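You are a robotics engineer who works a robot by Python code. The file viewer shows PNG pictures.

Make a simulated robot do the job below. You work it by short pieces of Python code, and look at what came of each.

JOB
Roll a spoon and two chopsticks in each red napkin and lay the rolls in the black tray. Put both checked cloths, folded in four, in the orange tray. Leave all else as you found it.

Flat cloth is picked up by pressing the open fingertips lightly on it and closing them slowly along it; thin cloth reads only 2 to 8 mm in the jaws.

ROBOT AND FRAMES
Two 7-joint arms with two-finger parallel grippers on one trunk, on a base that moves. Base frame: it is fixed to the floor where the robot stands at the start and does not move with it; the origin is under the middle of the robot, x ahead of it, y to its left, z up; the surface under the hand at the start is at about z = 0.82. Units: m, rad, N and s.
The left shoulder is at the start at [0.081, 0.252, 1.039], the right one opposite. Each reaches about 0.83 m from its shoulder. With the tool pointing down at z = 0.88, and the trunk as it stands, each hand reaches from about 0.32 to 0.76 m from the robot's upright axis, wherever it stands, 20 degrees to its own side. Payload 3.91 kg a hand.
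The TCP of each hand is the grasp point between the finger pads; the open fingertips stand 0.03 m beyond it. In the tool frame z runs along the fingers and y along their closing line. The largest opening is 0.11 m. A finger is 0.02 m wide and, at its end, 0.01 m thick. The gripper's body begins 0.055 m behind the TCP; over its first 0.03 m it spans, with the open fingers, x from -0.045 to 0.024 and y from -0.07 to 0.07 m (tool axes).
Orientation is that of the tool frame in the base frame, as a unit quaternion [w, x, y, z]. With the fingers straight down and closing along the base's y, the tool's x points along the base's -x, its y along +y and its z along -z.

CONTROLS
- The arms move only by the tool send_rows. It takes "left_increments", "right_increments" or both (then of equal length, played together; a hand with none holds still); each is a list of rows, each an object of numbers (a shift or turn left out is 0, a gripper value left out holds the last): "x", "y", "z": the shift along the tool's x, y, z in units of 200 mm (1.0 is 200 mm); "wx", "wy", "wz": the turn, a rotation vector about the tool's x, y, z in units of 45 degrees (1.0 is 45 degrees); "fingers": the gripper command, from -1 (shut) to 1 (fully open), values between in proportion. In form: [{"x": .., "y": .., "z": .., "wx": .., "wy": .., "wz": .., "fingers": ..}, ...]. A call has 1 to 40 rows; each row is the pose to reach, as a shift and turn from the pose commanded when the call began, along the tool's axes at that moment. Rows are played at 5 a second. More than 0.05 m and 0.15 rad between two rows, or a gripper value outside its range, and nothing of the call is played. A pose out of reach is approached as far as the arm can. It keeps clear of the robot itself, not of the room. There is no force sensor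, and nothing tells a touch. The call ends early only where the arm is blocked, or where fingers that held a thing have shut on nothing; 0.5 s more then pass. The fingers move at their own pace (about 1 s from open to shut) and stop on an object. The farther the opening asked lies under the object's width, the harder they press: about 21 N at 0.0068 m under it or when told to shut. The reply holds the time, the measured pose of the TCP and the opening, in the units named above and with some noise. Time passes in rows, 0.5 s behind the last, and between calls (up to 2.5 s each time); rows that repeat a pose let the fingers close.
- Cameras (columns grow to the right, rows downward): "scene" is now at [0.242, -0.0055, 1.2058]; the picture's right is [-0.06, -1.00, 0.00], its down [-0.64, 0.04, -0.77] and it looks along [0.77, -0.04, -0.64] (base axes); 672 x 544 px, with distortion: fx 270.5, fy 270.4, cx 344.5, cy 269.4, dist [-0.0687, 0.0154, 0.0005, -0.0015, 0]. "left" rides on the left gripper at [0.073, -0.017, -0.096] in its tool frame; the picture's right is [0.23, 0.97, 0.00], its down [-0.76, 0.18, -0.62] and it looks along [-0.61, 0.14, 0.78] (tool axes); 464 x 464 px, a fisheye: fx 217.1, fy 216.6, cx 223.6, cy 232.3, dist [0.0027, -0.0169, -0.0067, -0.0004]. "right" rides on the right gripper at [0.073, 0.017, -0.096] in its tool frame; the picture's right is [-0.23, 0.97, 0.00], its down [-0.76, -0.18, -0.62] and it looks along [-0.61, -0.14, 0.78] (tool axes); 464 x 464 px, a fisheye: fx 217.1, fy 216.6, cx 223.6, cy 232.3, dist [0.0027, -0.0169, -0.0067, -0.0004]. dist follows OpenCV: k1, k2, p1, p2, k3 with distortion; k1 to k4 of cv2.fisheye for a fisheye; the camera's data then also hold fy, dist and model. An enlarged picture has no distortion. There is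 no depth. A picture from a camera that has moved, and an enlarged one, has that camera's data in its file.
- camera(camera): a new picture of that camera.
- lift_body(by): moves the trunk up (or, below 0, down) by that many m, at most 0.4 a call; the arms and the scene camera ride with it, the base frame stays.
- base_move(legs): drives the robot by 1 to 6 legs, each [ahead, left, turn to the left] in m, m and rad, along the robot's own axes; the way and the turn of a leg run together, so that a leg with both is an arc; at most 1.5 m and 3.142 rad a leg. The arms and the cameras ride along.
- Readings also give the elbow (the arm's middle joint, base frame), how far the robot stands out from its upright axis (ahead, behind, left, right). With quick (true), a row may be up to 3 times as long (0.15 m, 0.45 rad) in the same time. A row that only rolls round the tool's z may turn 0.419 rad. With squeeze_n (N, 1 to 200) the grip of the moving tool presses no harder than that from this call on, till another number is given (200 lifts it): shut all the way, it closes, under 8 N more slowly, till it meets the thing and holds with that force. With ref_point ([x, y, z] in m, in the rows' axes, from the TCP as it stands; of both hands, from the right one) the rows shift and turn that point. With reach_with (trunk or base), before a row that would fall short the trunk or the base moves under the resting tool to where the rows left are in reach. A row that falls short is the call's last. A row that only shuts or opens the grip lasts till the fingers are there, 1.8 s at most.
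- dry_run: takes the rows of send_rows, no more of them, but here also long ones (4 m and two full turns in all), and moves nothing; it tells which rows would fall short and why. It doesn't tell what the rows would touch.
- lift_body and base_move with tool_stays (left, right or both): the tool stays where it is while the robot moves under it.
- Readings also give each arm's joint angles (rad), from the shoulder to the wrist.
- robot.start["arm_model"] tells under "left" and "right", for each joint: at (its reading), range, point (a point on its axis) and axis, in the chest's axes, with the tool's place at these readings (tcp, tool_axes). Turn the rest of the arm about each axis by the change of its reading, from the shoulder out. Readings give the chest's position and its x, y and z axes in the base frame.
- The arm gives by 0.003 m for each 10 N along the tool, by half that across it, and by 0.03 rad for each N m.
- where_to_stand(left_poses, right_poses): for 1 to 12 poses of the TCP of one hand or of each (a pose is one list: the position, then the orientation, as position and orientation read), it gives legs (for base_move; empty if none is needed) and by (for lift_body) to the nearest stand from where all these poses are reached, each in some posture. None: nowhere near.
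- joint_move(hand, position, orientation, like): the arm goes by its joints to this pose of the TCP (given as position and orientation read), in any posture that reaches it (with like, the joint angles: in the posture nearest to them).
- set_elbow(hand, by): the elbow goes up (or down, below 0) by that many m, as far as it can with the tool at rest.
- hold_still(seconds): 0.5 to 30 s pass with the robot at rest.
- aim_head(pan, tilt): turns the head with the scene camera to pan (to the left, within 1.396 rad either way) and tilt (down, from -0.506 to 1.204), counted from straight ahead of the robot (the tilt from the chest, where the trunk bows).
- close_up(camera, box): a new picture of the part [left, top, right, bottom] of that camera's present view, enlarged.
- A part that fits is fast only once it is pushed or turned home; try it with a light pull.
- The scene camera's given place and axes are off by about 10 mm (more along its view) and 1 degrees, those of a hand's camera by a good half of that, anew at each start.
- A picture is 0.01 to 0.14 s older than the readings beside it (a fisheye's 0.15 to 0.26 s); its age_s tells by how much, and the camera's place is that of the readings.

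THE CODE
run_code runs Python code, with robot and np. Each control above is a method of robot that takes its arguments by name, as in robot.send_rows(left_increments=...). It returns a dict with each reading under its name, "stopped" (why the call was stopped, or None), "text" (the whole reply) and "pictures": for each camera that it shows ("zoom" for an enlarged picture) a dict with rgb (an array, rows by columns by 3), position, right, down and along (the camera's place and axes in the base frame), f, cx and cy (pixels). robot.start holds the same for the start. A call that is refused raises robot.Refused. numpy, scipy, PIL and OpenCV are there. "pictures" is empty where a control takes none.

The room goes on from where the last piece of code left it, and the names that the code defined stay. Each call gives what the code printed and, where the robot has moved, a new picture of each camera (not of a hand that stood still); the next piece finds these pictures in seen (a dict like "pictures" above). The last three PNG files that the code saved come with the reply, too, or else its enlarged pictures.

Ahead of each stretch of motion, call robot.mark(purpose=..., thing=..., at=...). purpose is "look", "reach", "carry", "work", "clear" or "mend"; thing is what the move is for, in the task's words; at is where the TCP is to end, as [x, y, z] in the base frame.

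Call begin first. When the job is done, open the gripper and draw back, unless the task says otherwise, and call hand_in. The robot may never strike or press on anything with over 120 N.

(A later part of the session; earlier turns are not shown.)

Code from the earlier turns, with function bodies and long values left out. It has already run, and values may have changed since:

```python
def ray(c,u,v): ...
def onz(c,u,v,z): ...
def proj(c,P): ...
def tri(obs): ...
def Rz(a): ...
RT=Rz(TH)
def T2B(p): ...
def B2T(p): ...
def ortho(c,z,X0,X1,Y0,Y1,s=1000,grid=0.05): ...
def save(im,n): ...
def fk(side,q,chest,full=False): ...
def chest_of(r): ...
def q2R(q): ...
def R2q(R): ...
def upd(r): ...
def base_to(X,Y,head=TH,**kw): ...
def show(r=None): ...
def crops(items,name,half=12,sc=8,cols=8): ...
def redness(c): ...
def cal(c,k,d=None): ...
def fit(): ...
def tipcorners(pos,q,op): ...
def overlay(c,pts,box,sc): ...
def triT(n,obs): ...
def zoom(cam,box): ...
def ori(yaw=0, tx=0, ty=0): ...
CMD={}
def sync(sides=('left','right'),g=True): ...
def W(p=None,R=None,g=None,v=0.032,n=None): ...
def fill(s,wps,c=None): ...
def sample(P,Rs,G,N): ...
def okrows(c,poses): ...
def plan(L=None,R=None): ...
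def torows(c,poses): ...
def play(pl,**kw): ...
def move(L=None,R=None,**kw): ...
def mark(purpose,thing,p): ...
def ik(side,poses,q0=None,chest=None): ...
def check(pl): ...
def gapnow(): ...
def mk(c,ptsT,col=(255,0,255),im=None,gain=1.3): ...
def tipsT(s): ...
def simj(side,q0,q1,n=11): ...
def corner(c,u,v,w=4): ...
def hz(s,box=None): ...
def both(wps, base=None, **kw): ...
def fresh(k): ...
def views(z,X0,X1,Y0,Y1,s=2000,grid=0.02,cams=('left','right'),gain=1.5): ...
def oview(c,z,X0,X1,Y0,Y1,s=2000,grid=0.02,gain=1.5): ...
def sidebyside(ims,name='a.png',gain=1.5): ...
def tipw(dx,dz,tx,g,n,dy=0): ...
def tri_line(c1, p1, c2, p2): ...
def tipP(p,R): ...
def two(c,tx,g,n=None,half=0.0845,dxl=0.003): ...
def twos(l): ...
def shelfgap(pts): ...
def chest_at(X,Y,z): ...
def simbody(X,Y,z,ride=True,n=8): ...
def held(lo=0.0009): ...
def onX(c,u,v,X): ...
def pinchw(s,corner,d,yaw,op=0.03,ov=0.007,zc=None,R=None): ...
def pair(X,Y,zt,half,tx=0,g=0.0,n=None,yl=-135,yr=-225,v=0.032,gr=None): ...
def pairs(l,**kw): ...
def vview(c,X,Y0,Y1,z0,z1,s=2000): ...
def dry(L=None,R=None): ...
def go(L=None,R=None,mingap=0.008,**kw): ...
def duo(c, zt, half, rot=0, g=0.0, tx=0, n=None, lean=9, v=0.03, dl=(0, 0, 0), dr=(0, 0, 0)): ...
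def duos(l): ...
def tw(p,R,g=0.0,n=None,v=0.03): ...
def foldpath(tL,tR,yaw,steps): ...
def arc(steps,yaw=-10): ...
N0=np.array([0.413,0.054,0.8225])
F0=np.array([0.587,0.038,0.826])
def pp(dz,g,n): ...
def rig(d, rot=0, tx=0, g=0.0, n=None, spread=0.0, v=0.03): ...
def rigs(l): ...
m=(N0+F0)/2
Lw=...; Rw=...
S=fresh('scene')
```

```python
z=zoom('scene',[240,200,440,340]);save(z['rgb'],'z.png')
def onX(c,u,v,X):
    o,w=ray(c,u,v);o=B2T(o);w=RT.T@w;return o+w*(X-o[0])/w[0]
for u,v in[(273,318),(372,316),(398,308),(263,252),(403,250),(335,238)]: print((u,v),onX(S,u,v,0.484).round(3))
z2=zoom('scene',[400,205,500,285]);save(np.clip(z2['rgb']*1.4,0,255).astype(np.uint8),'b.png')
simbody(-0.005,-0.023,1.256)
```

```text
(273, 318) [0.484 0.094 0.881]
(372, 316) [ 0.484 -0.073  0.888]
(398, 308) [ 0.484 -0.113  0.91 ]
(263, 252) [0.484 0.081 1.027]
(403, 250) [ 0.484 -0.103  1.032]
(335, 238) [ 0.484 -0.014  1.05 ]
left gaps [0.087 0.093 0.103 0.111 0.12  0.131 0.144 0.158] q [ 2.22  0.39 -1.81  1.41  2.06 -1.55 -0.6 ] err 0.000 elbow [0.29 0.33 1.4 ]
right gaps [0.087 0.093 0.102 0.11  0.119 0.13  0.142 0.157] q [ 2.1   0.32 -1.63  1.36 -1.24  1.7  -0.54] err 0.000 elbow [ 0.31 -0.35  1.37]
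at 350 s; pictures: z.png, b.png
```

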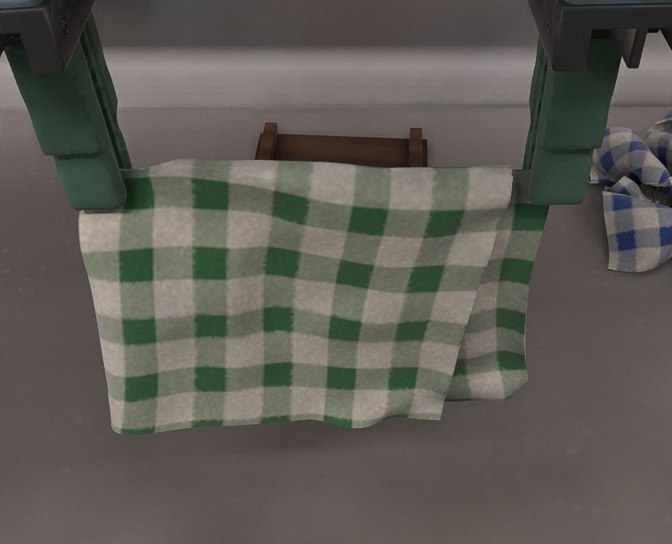

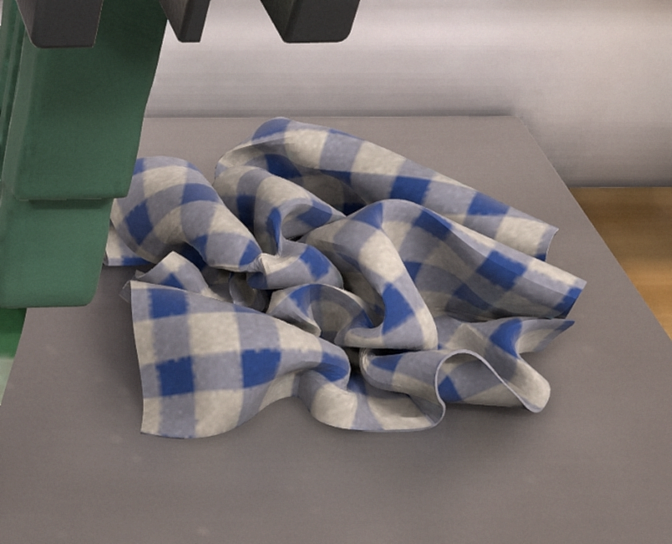

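```python
mark('carry','green checked cloth',CMD['right']['p']+[0,0,0.15])
upd(robot.lift_body(by=0.15));sync();show();held()
S=fresh('scene');save(S['rgb'],'s.png')
```

```text
t 352.6 base [-0.0049 -0.023 ] head -0.001 chest [-0.0126 -0.0219  1.2569] trunk [-0.507, 0.007]
left [0.4862 0.0744 1.2237] z [-0.   -0.07 -1.  ] y [ 1.  0. -0.] open 0.0027 elb [0.325 0.32  1.287] q [1.796, 0.354, -1.176, 1.419, 1.609, -1.932, -0.478]
right [ 0.486  -0.1012  1.221 ] z [-0.  0. -1.] y [ 1.    0.03 -0.  ] open 0.0022 elb [ 0.324 -0.35   1.323] q [1.925, 0.318, -1.382, 1.374, -1.426, 1.848, -0.499]
openings [0.0027, 0.0022]
at 353 s; pictures: scene, right, left, s.png
```

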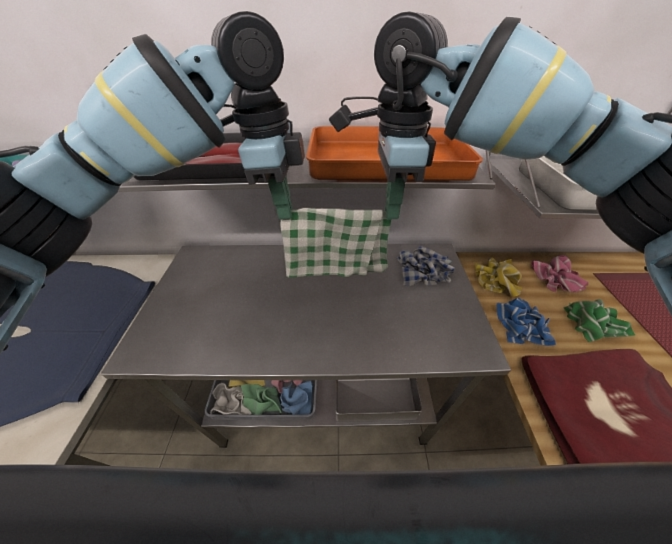

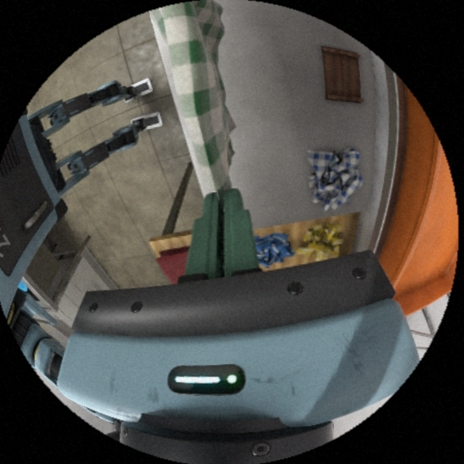

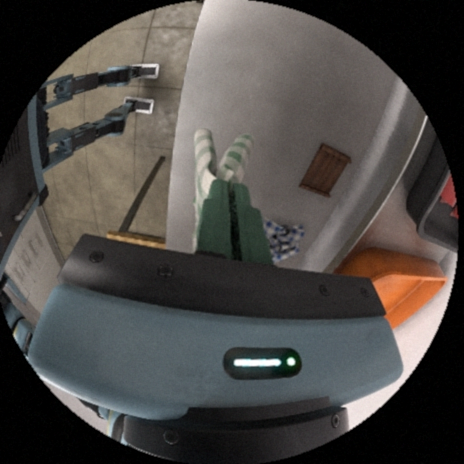

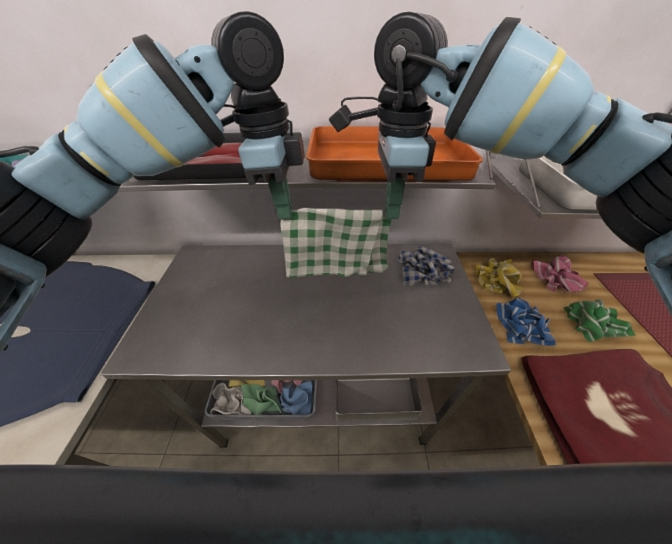

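```python
z=zoom('scene',[295,100,495,200]);save(z['rgb'],'z.png')
for u,v in[(307,158),(313,126),(458,127),(481,159)]: print((u,v),B2T(onz(S,u,v,1.219)).round(3))
for u,v in[(310,179),(475,180)]: print((u,v),B2T(onz(S,u,v,1.177)).round(3))
# simulate
def simpath(poses,X,Y,z=1.257):
    for s,o in poses.items():
        res=ik(s,o,None,chest_at(X,Y,z))
        print(s,'err',[round(x[1],3) for x in res]);print('  gap',[round(float(shelfgap(x[2])),3) for x in res]);print('  q',res[0][0].round(2),res[-1][0].round(2))
def rigp(c,tx,**kw): return rig(np.array(c)-m,95,tx,spread=0.002,**kw)
steps=[((0.50,-0.045,1.30),10),((0.52,-0.065,1.385),20)]
P={'left':[rigp(c,t)[0] for c,t in steps],'right':[rigp(c,t)[1] for c,t in steps]}
simpath(P,-0.005,-0.023)
steps=[((0.68,-0.065,1.385),20),((0.81,-0.065,1.375),35),((0.81,-0.065,1.335),32),((0.77,-0.065,1.29),28),((0.73,-0.065,1.245),22),((0.685,-0.065,1.20),15)]
P={'left':[rigp(c,t)[0] for c,t in steps],'right':[rigp(c,t)[1] for c,t in steps]}
simpath(P,0.155,-0.05)
```

```text
(307, 158) [0.647 0.049 1.219]
(313, 126) [0.867 0.057 1.219]
(458, 127) [ 0.881 -0.333  1.219]
(481, 159) [ 0.657 -0.31   1.219]
(310, 179) [0.641 0.046 1.177]
(475, 180) [ 0.647 -0.307  1.177]
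left err [np.float64(0.0), np.float64(0.0)]
  gap [0.244, 0.311]
  q [ 2.01  0.23 -1.14  1.25  1.56 -1.97 -0.53] [ 2.18  0.12 -1.14  1.03  1.46 -1.94 -0.65]
right err [np.float64(0.0), np.float64(0.0)]
  gap [0.242, 0.29]
  q [ 2.11  0.34 -1.33  1.31 -1.46  1.92 -0.59] [ 2.24  0.33 -1.31  1.17 -1.55  1.92 -0.72]
left err [np.float64(0.0), np.float64(0.0), np.float64(0.0), np.float64(0.0), np.float64(0.0), np.float64(0.0)]
  gap [0.188, 0.115, 0.108, 0.125, 0.102, 0.08]
  q [ 2.17  0.18 -1.13  1.09  1.47 -1.96 -0.66] [ 1.81  0.33 -1.19  1.46  1.39 -1.8  -0.5 ]
right err [np.float64(0.0), np.float64(0.0), np.float64(0.0), np.float64(0.0), np.float64(0.0), np.float64(0.0)]
  gap [0.18, 0.114, 0.107, 0.118, 0.094, 0.074]
  q [ 2.25  0.26 -1.31  1.13 -1.55  1.91 -0.7 ] [ 1.93  0.4  -1.38  1.49 -1.65  1.73 -0.51]
at 355 s; pictures: z.png
```

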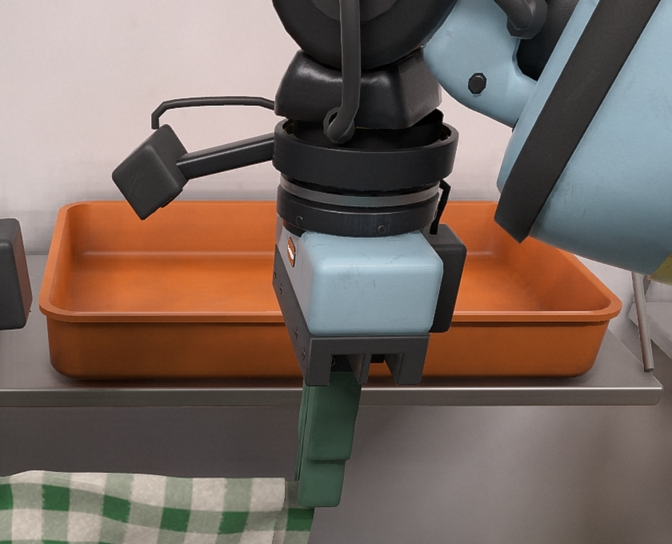

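```python
def rigps(l):
    z=[rigp(a[0],a[1],g=a[2] if len(a)>2 else 0.0,n=a[3] if len(a)>3 else None) for a in l];return [a for a,b in z],[b for a,b in z]
Lw,Rw=rigps([((0.50,-0.025,1.30),10),((0.53,-0.045,1.39),20)])
mark('carry','green checked cloth',Rw[-1]['p']+[0.16,-0.027,0])
go(Lw,Rw)
if held():
    base_to(0.155,-0.05);sync();show();held()
S=fresh('scene');Lc=fresh('left');Rc=fresh('right')
```

```text
8 rows: every row is in reach
left min shelf gap 0.171
right min shelf gap 0.169
left err mm [-3.6 -1.3  2.6] rad 0.008 open 0.0027
right err mm [-3.2  1.3  1.3] rad 0.005 open 0.0022
openings [0.0027, 0.0022]
t 358.6 base [ 0.1574 -0.049 ] head 0.001 chest [ 0.1454 -0.0486  1.2564] trunk [-0.506, 0.008]
left [0.675  0.0187 1.423 ] z [ 0.34 -0.08 -0.94] y [ 0.94 -0.    0.35] open 0.0027 elb [0.444 0.234 1.435] q [2.286, 0.178, -1.353, 1.009, 1.663, -1.833, -0.7]
right [ 0.6759 -0.1579  1.4193] z [ 0.34 -0.   -0.94] y [0.94 0.02 0.34] open 0.0022 elb [ 0.432 -0.359  1.447] q [2.353, 0.267, -1.503, 1.075, -1.403, 1.82, -0.754]
openings [0.0027, 0.0022]
at 359 s; pictures: scene, right, left
```

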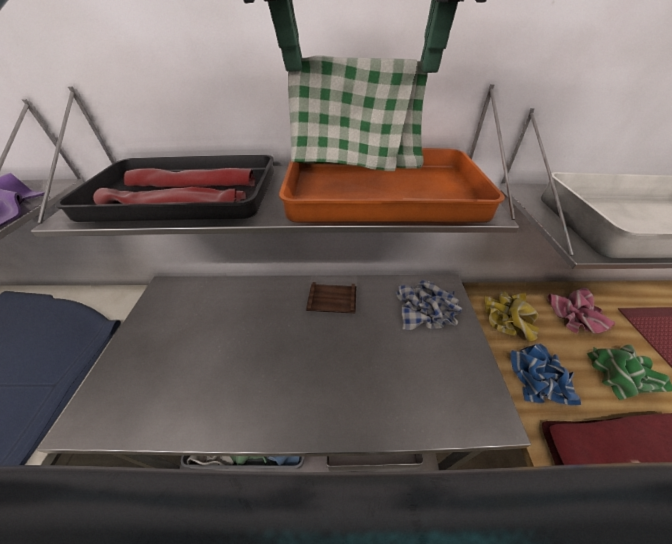

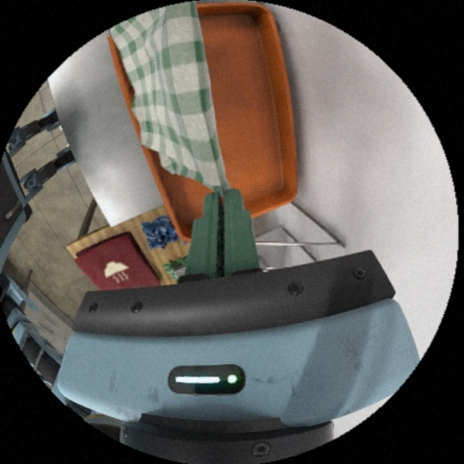

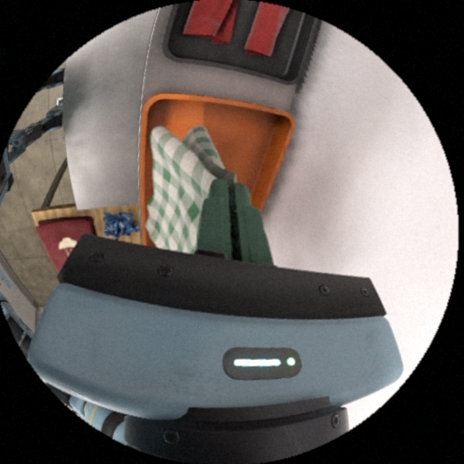

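```python
z=zoom('scene',[265,40,525,240]);save(z['rgb'],'z.png')
sidebyside([oview(c,1.219,0.60,0.92,-0.36,0.10,1300,0.02,1.0) for c in (S,Lc,Rc)],'a.png',1.1)
sidebyside([oview(c,1.18,0.60,0.92,-0.36,0.10,1300,0.02,1.0) for c in (S,Lc,Rc)],'b.png',1.1)
print(triT('cloth near-left-bottom',[(S,291,161),(Lc,156,127)]) )
```

```text
cloth near-left-bottom [0.6467 0.0249 1.2769] [0.0001, 0.0001]
[0.6467 0.0249 1.2769]
at 361 s; pictures: z.png, a.png, b.png
```

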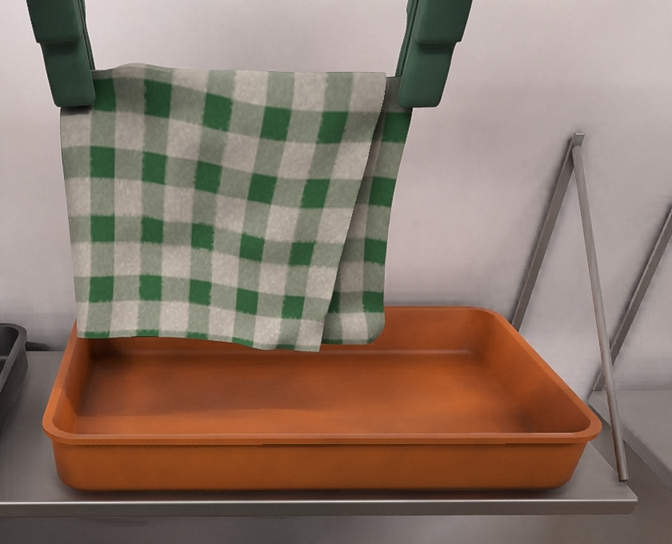

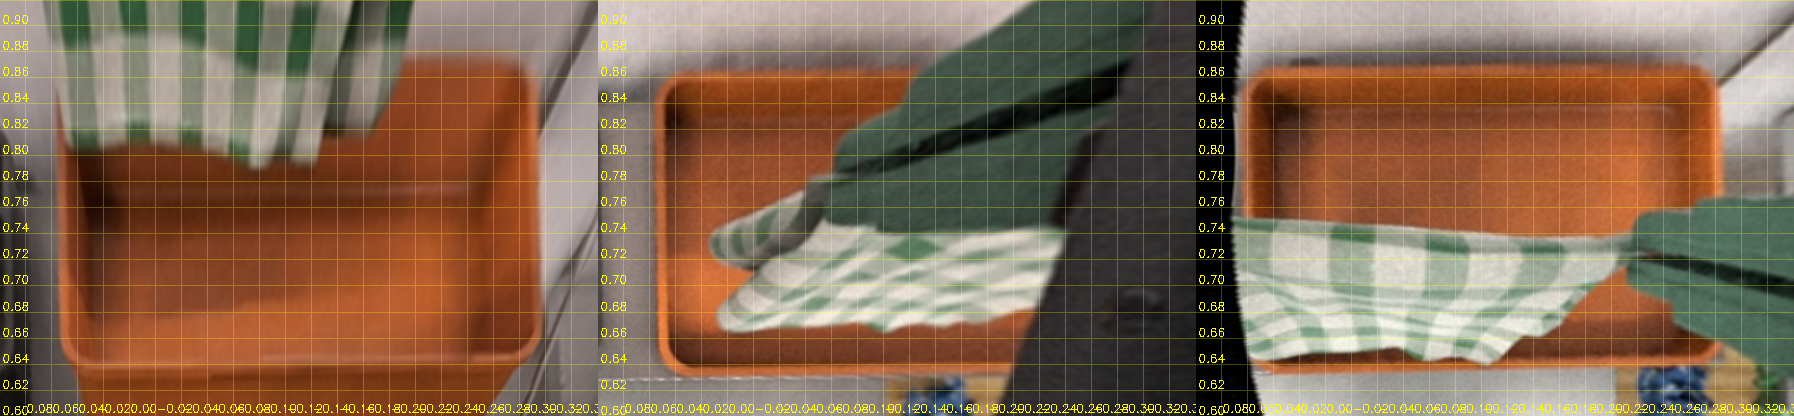

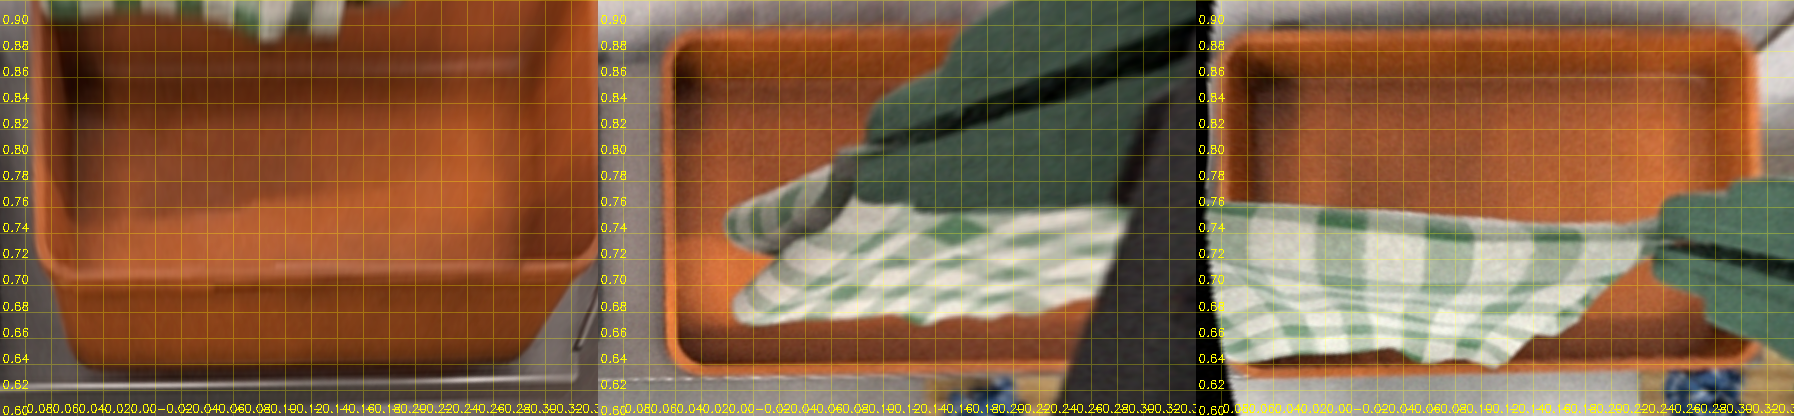

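```python
Lw,Rw=rigps([((0.76,-0.072,1.38),30),((0.82,-0.074,1.355),38),((0.838,-0.074,1.325),40)])
mark('carry','green checked cloth',Rw[-1]['p'])
go(Lw,Rw);show();held()
S=fresh('scene');Lc=fresh('left');Rc=fresh('right')
z=zoom('scene',[265,60,485,240]);save(z['rgb'],'z.png')
sidebyside([oview(c,1.18,0.60,0.92,-0.26,0.10,1600,0.02,1.0) for c in (Lc,Rc)],'b.png',1.2)
```

```text
8 rows: every row is in reach
left min shelf gap 0.099
right min shelf gap 0.097
left err mm [ 0.1 -2.3  1.3] rad 0.006 open 0.0027
right err mm [-0.   1.5  1.2] rad 0.009 open 0.0022
t 363.5 base [ 0.1574 -0.049 ] head 0.001 chest [ 0.1458 -0.0486  1.2566] trunk [-0.506, 0.008]
left [0.818  0.0141 1.3508] z [ 0.64 -0.08 -0.77] y [ 0.77 -0.    0.64] open 0.0027 elb [0.473 0.208 1.383] q [2.117, 0.103, -1.473, 0.831, 1.358, -1.363, -0.848]
right [ 0.8195 -0.1609  1.3476] z [ 0.64  0.   -0.77] y [0.77 0.02 0.64] open 0.0022 elb [ 0.467 -0.341  1.394] q [2.168, 0.209, -1.607, 0.922, -1.714, 1.349, -0.86]
openings [0.0027, 0.0022]
at 364 s; pictures: scene, right, left, z.png, b.png
```

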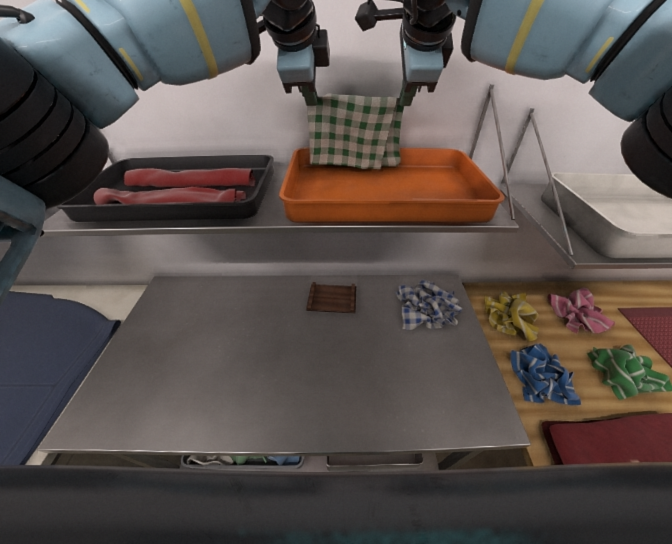

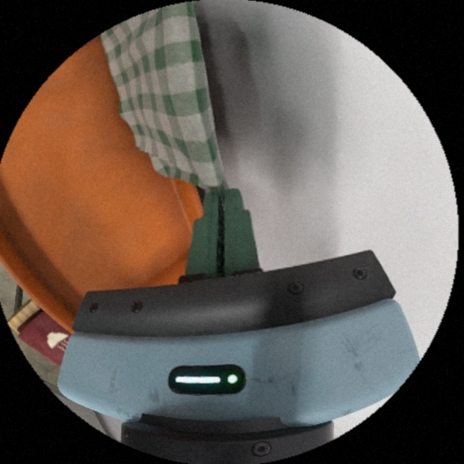

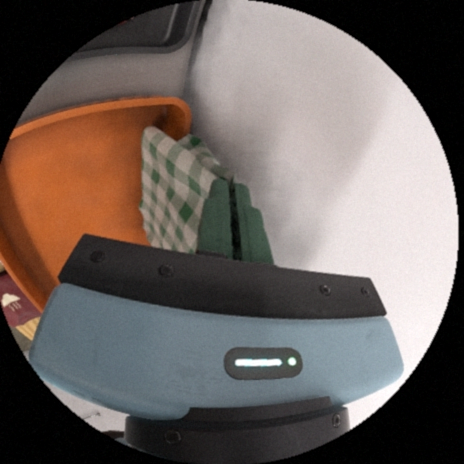

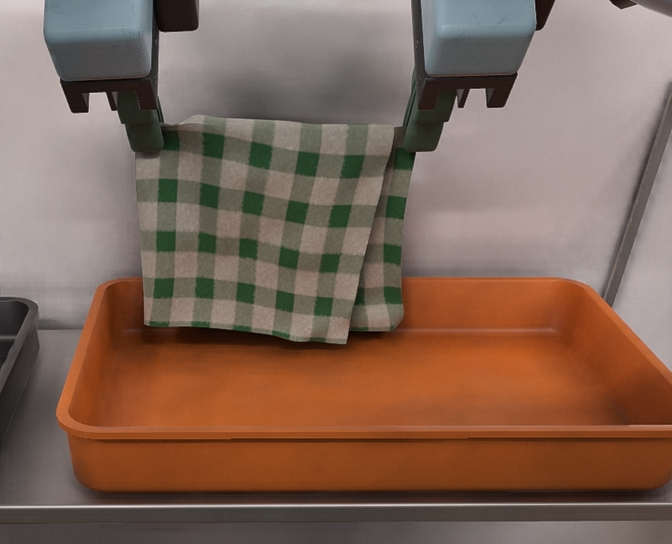

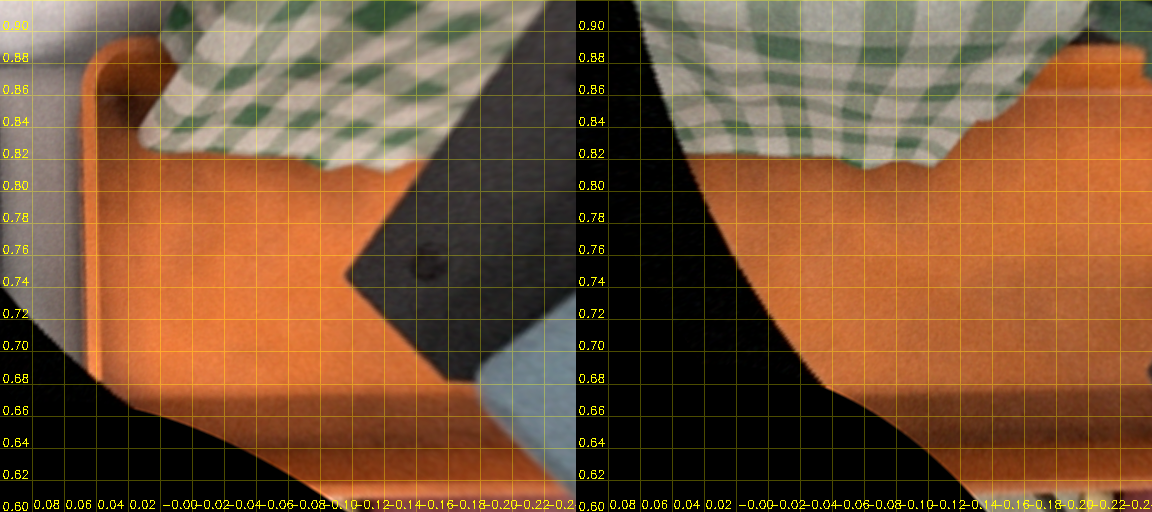

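```python
Lw,Rw=rigps([((0.834,-0.074,1.303),38,0.0,1),((0.805,-0.074,1.294),33,0.0,2),((0.775,-0.074,1.280),27,0.0,2),((0.75,-0.074,1.258),22,0.0,2)])
mark('carry','green checked cloth',rigp((0.688,-0.074,1.192),6)[1]['p'])
go(Lw,Rw);held()
S=fresh('scene');Lc=fresh('left');Rc=fresh('right')
z=zoom('scene',[265,80,465,240]);save(z['rgb'],'z.png')
sidebyside([zoom('left',[110,60,330,280])['rgb'],zoom('right',[100,0,330,230])['rgb']],'h.png',1.2)
```

```text
7 rows: every row is in reach
left min shelf gap 0.098
right min shelf gap 0.097
left err mm [-0.1 -2.2  1. ] rad 0.007 open 0.0027
right err mm [1.  0.8 0.2] rad 0.013 open 0.0022
openings [0.0027, 0.0022]
at 366 s; pictures: scene, right, left, z.png, h.png
```

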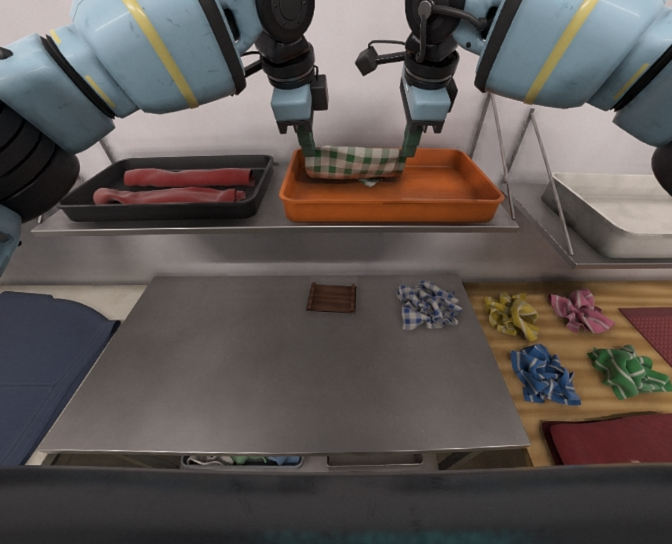

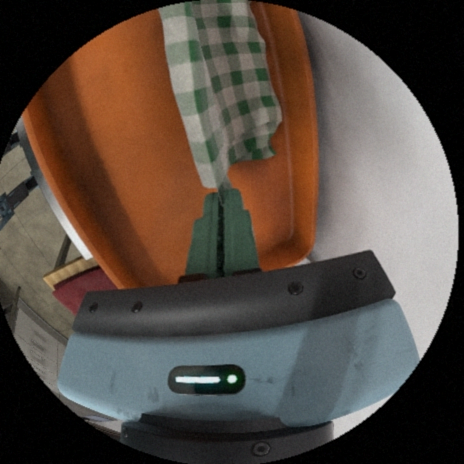

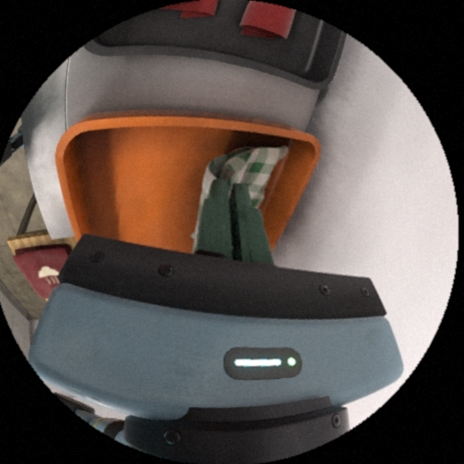

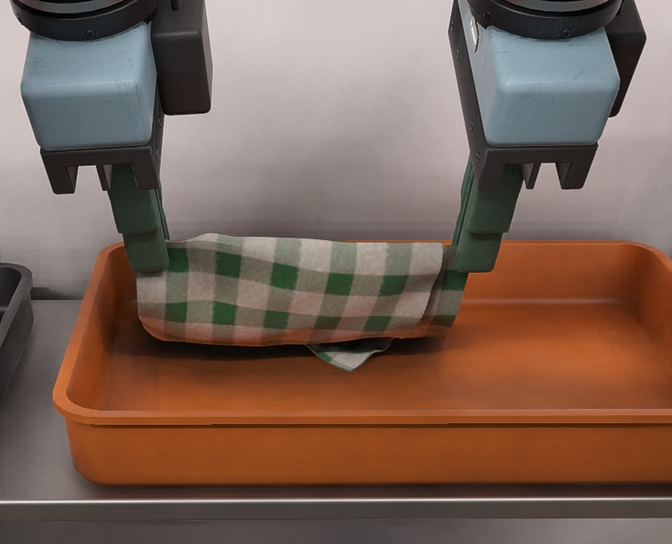

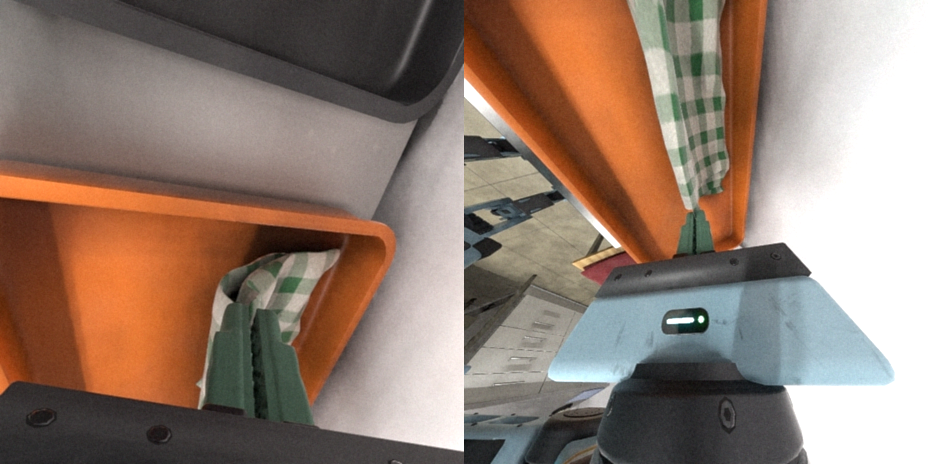

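```python
for u,v in[(350,371),(308,345),(392,341),(440,340),(200,342)]: print((u,v),B2T(onz(z,u,v,1.184)).round(3))
z2=zoom('scene',[340,160,410,200]);save(np.clip(z2['rgb']*1.4,0,255).astype(np.uint8),'z.png')
sidebyside([oview(c,1.184,0.66,0.90,-0.22,0.08,2200,0.02,1.0) for c in (Lc,Rc)],'b.png',1.3)
```

```text
(350, 371) [ 0.753 -0.104  1.184]
(308, 345) [ 0.787 -0.08   1.184]
(392, 341) [ 0.793 -0.133  1.184]
(440, 340) [ 0.795 -0.164  1.184]
(200, 342) [ 0.79  -0.012  1.184]
at 366 s; pictures: z.png, b.png
```

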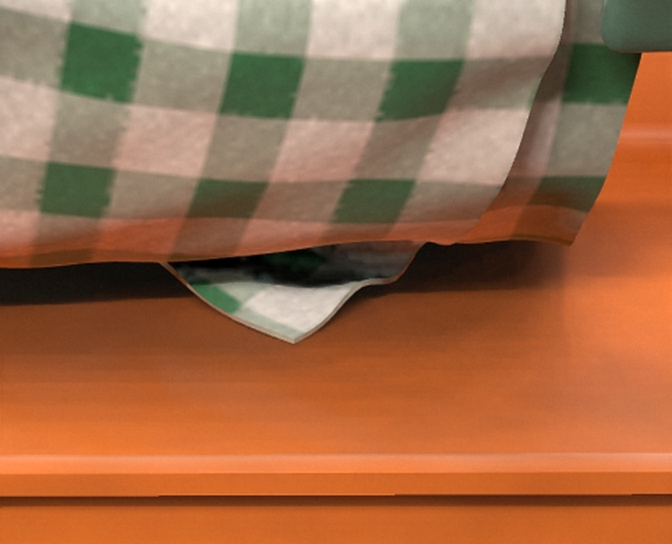

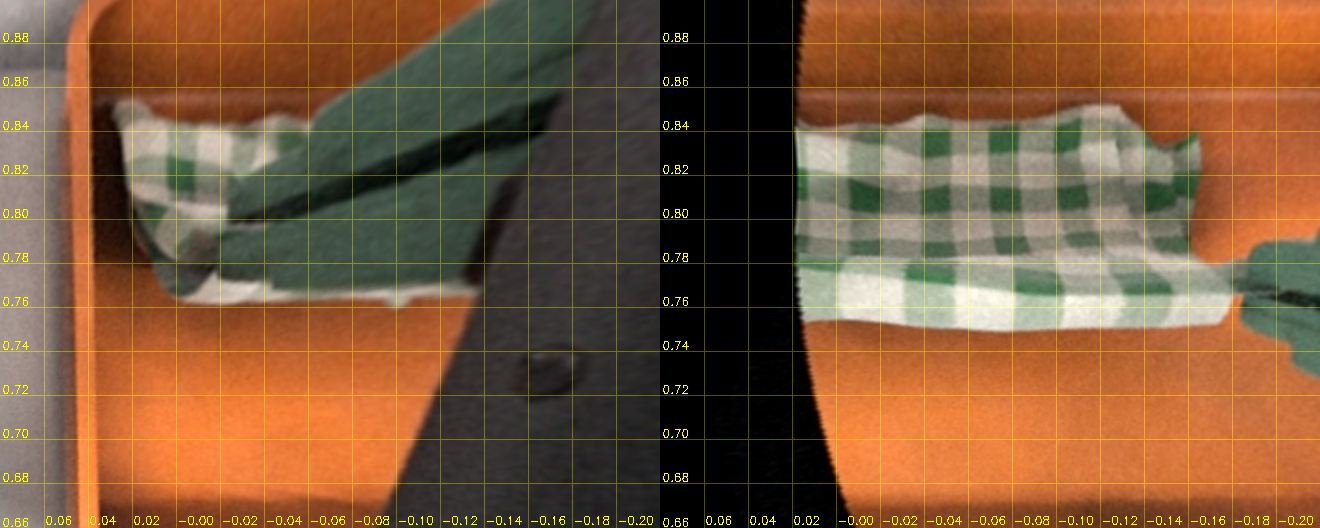

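```python
print([B2T(onz(Lc,u,v,1.177)).round(3) for u,v in[(347,30),(340,60),(333,88)]])
Lw,Rw=rigps([((0.765,-0.074,1.305),26),((0.805,-0.074,1.335),35),((0.846,-0.074,1.327),42)])
mark('mend','green checked cloth',Rw[-1]['p'])
go(Lw,Rw);held()
S=fresh('scene');Lc=fresh('left');Rc=fresh('right')
z=zoom('scene',[285,80,425,190]);save(z['rgb'],'z.png')
sidebyside([oview(c,1.20,0.74,0.92,-0.22,0.08,2400,0.02,1.0) for c in (Lc,Rc)],'b.png',1.3)
```

```text
[array([0.887, 0.204, 1.177]), array([0.89 , 0.154, 1.177]), array([0.894, 0.115, 1.177])]
6 rows: every row is in reach
left min shelf gap 0.095
right min shelf gap 0.094
left err mm [-1.  -2.7  1.2] rad 0.006 open 0.0027
right err mm [-0.   0.9  0.9] rad 0.007 open 0.0022
openings [0.0027, 0.0022]
at 368 s; pictures: scene, right, left, z.png, b.png
```

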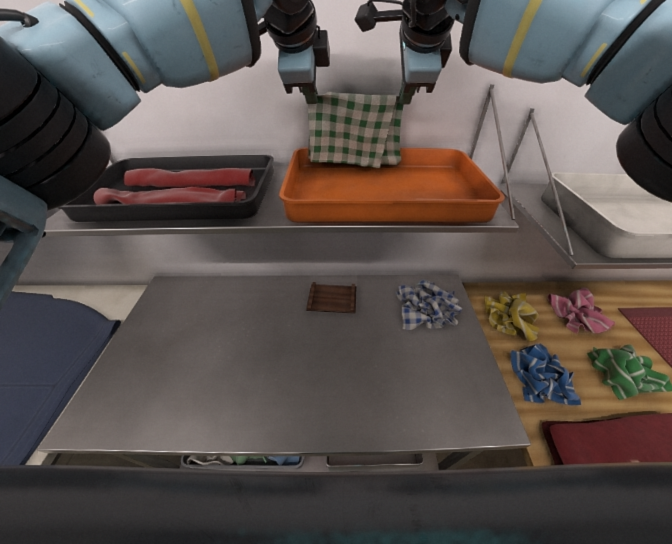

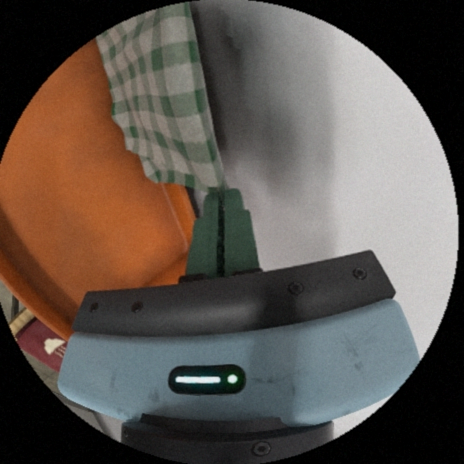

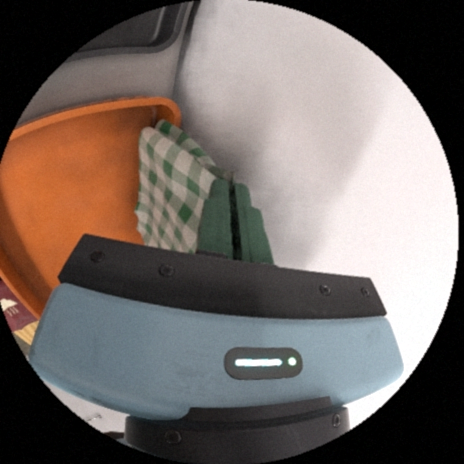

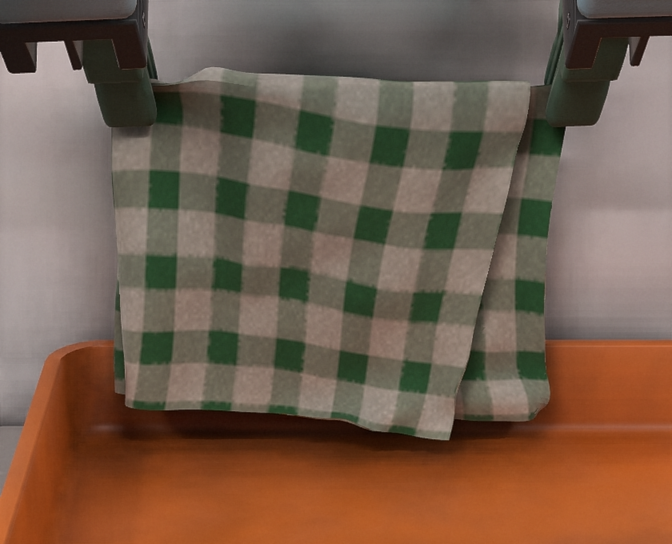

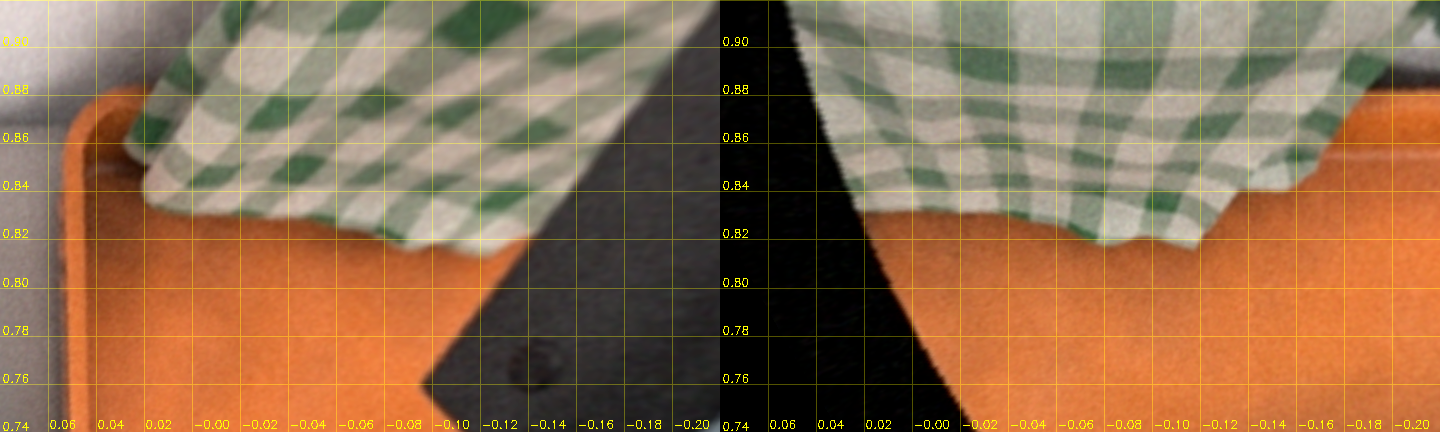

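```python
triT('corner',[(z,449,440),(Rc,126,147)]);triT('left corner',[(z,127,408),(Lc,141,129)])
Lw,Rw=rigps([((0.818,-0.074,1.315),38,0.0,1),((0.785,-0.074,1.302),32,0.0,1),((0.762,-0.074,1.283),27,0.0,1),((0.748,-0.074,1.262),22,0.0,1)])
mark('carry','green checked cloth',rigp((0.688,-0.074,1.192),6)[1]['p'])
go(Lw,Rw);held()
S=fresh('scene');Lc=fresh('left');Rc=fresh('right')
z=zoom('scene',[285,110,425,220]);save(z['rgb'],'z.png')
sidebyside([oview(c,1.184,0.66,0.90,-0.22,0.08,2200,0.02,1.0) for c in (Lc,Rc)],'b.png',1.3)
```

```text
corner [ 0.8342 -0.1236  1.1862] [0.0053, 0.0053]
left corner [0.8368 0.0194 1.1999] [0.0005, 0.0005]
4 rows: every row is in reach
left min shelf gap 0.114
right min shelf gap 0.113
left err mm [ 0.  -1.7  0.7] rad 0.010 open 0.0027
right err mm [0.5 1.  1.3] rad 0.004 open 0.0022
openings [0.0027, 0.0022]
at 369 s; pictures: scene, right, left, z.png, b.png
```

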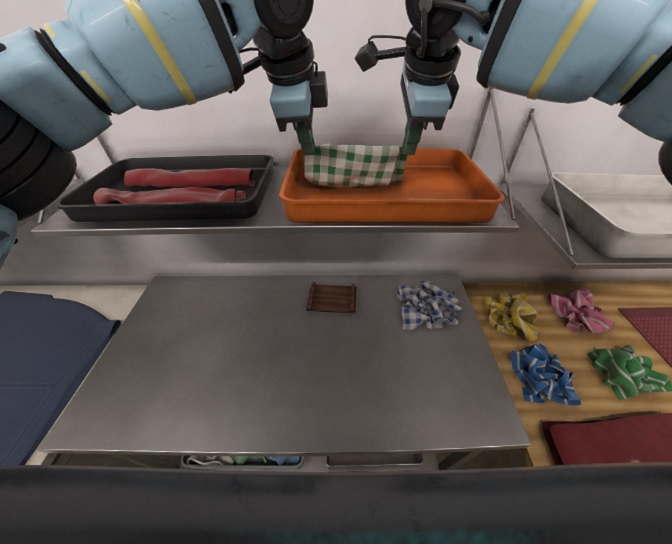

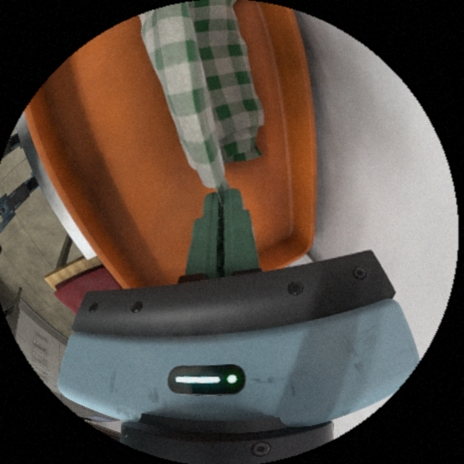

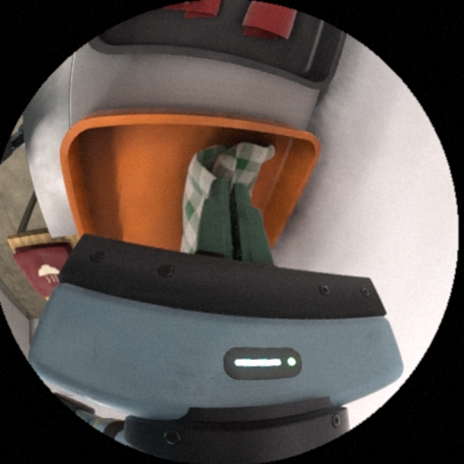

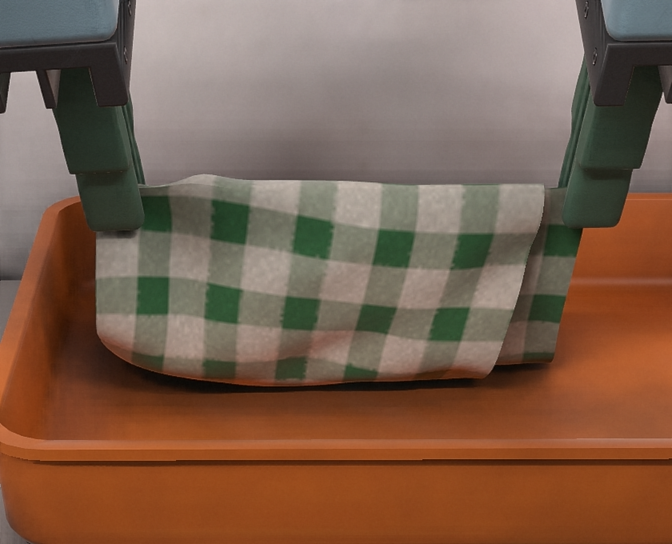

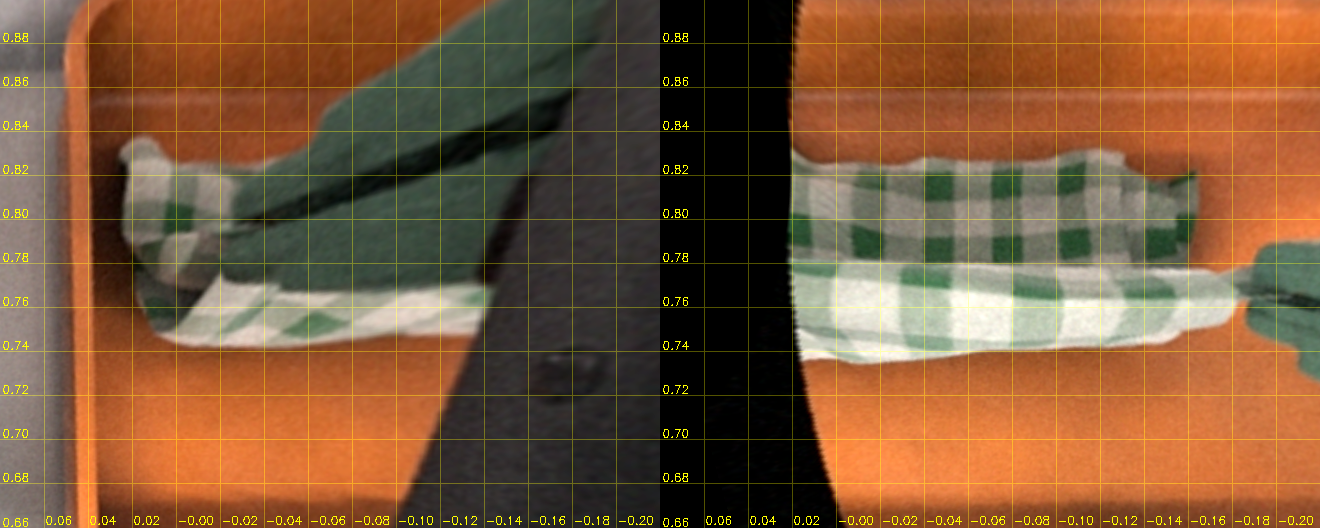

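```python
Lw,Rw=rigps([((0.716,-0.074,1.243),15,0.0,2),((0.692,-0.074,1.218),8,0.0,2),((0.682,-0.074,1.198),4,0.0,2)])
go(Lw,Rw);held()
S=fresh('scene');Lc=fresh('left');Rc=fresh('right')
z=zoom('scene',[275,130,435,240]);save(z['rgb'],'z.png')
sidebyside([oview(c,1.19,0.62,0.88,-0.22,0.08,2200,0.02,1.0) for c in (Lc,Rc)],'b.png',1.3)
```

```text
6 rows: every row is in reach
left min shelf gap 0.094
right min shelf gap 0.091
left err mm [ 0.2 -1.8  0.5] rad 0.003 open 0.0027
right err mm [ 0.3  0.8 -0.3] rad 0.005 open 0.0022
openings [0.0027, 0.0022]
at 371 s; pictures: scene, right, left, z.png, b.png
```

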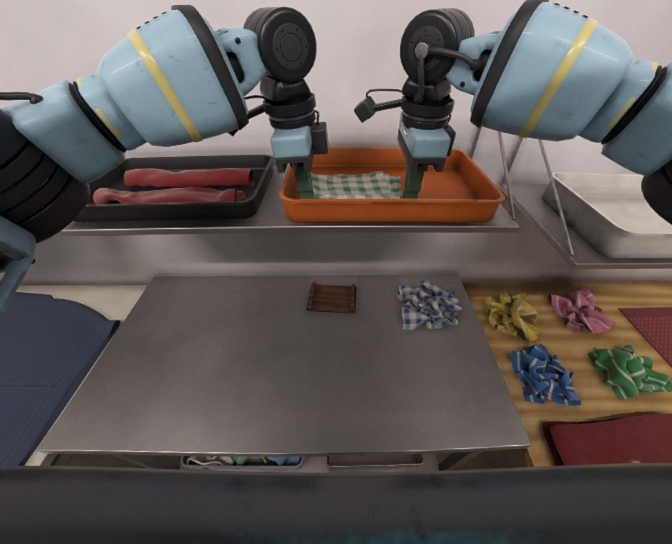

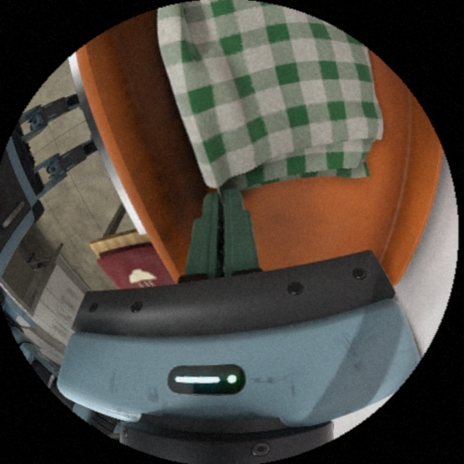

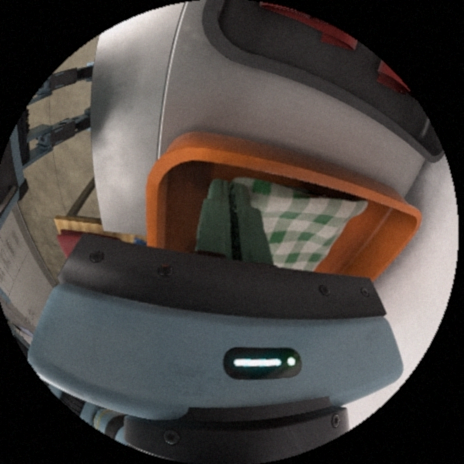

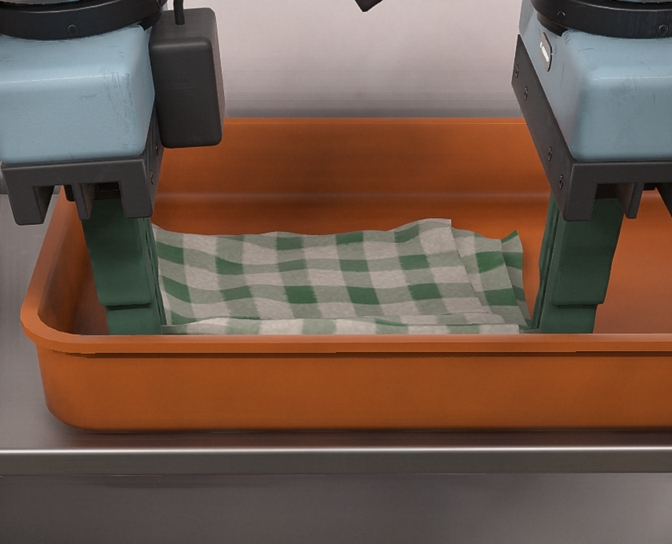

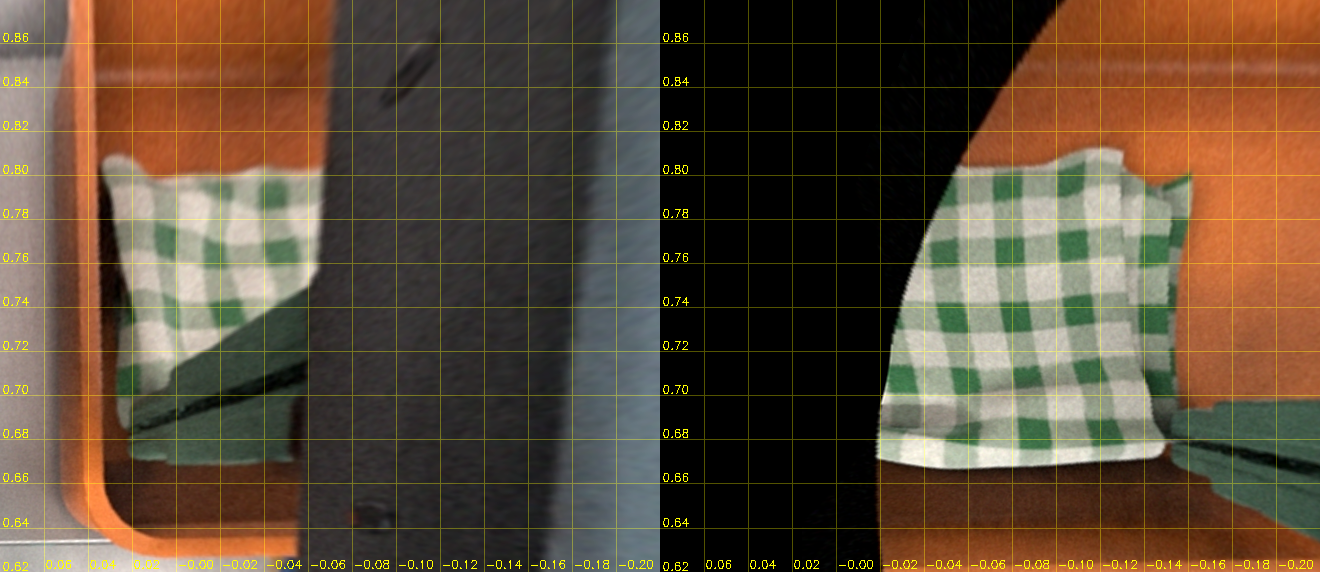

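```python
Lw,Rw=rigps([((0.683,-0.074,1.199),4,0.018,1),((0.683,-0.074,1.199),4,0.018,1),((0.684,-0.074,1.225),4,0.02,2),((0.68,-0.074,1.26),2,0.027,2)])
mark('clear','green checked cloth',Rw[-1]['p'])
go(Lw,Rw)
S=fresh('scene');Lc=fresh('left');Rc=fresh('right')
z=zoom('scene',[275,130,435,240]);save(z['rgb'],'z.png')
sidebyside([oview(c,1.19,0.62,0.88,-0.22,0.08,2200,0.02,1.0) for c in (Lc,Rc)],'b.png',1.3)
z=zoom('scene',[385,268,475,340]);save(np.clip(z['rgb']*1.5,0,255).astype(np.uint8),'c.png');Zb=z
```

```text
6 rows: every row is in reach
left min shelf gap 0.095
right min shelf gap 0.092
left err mm [ 0.3 -0.3  0.2] rad 0.005 open 0.0274
right err mm [-0.2 -0.1  0.3] rad 0.005 open 0.027
at 373 s; pictures: scene, right, left, z.png, b.png, c.png
```

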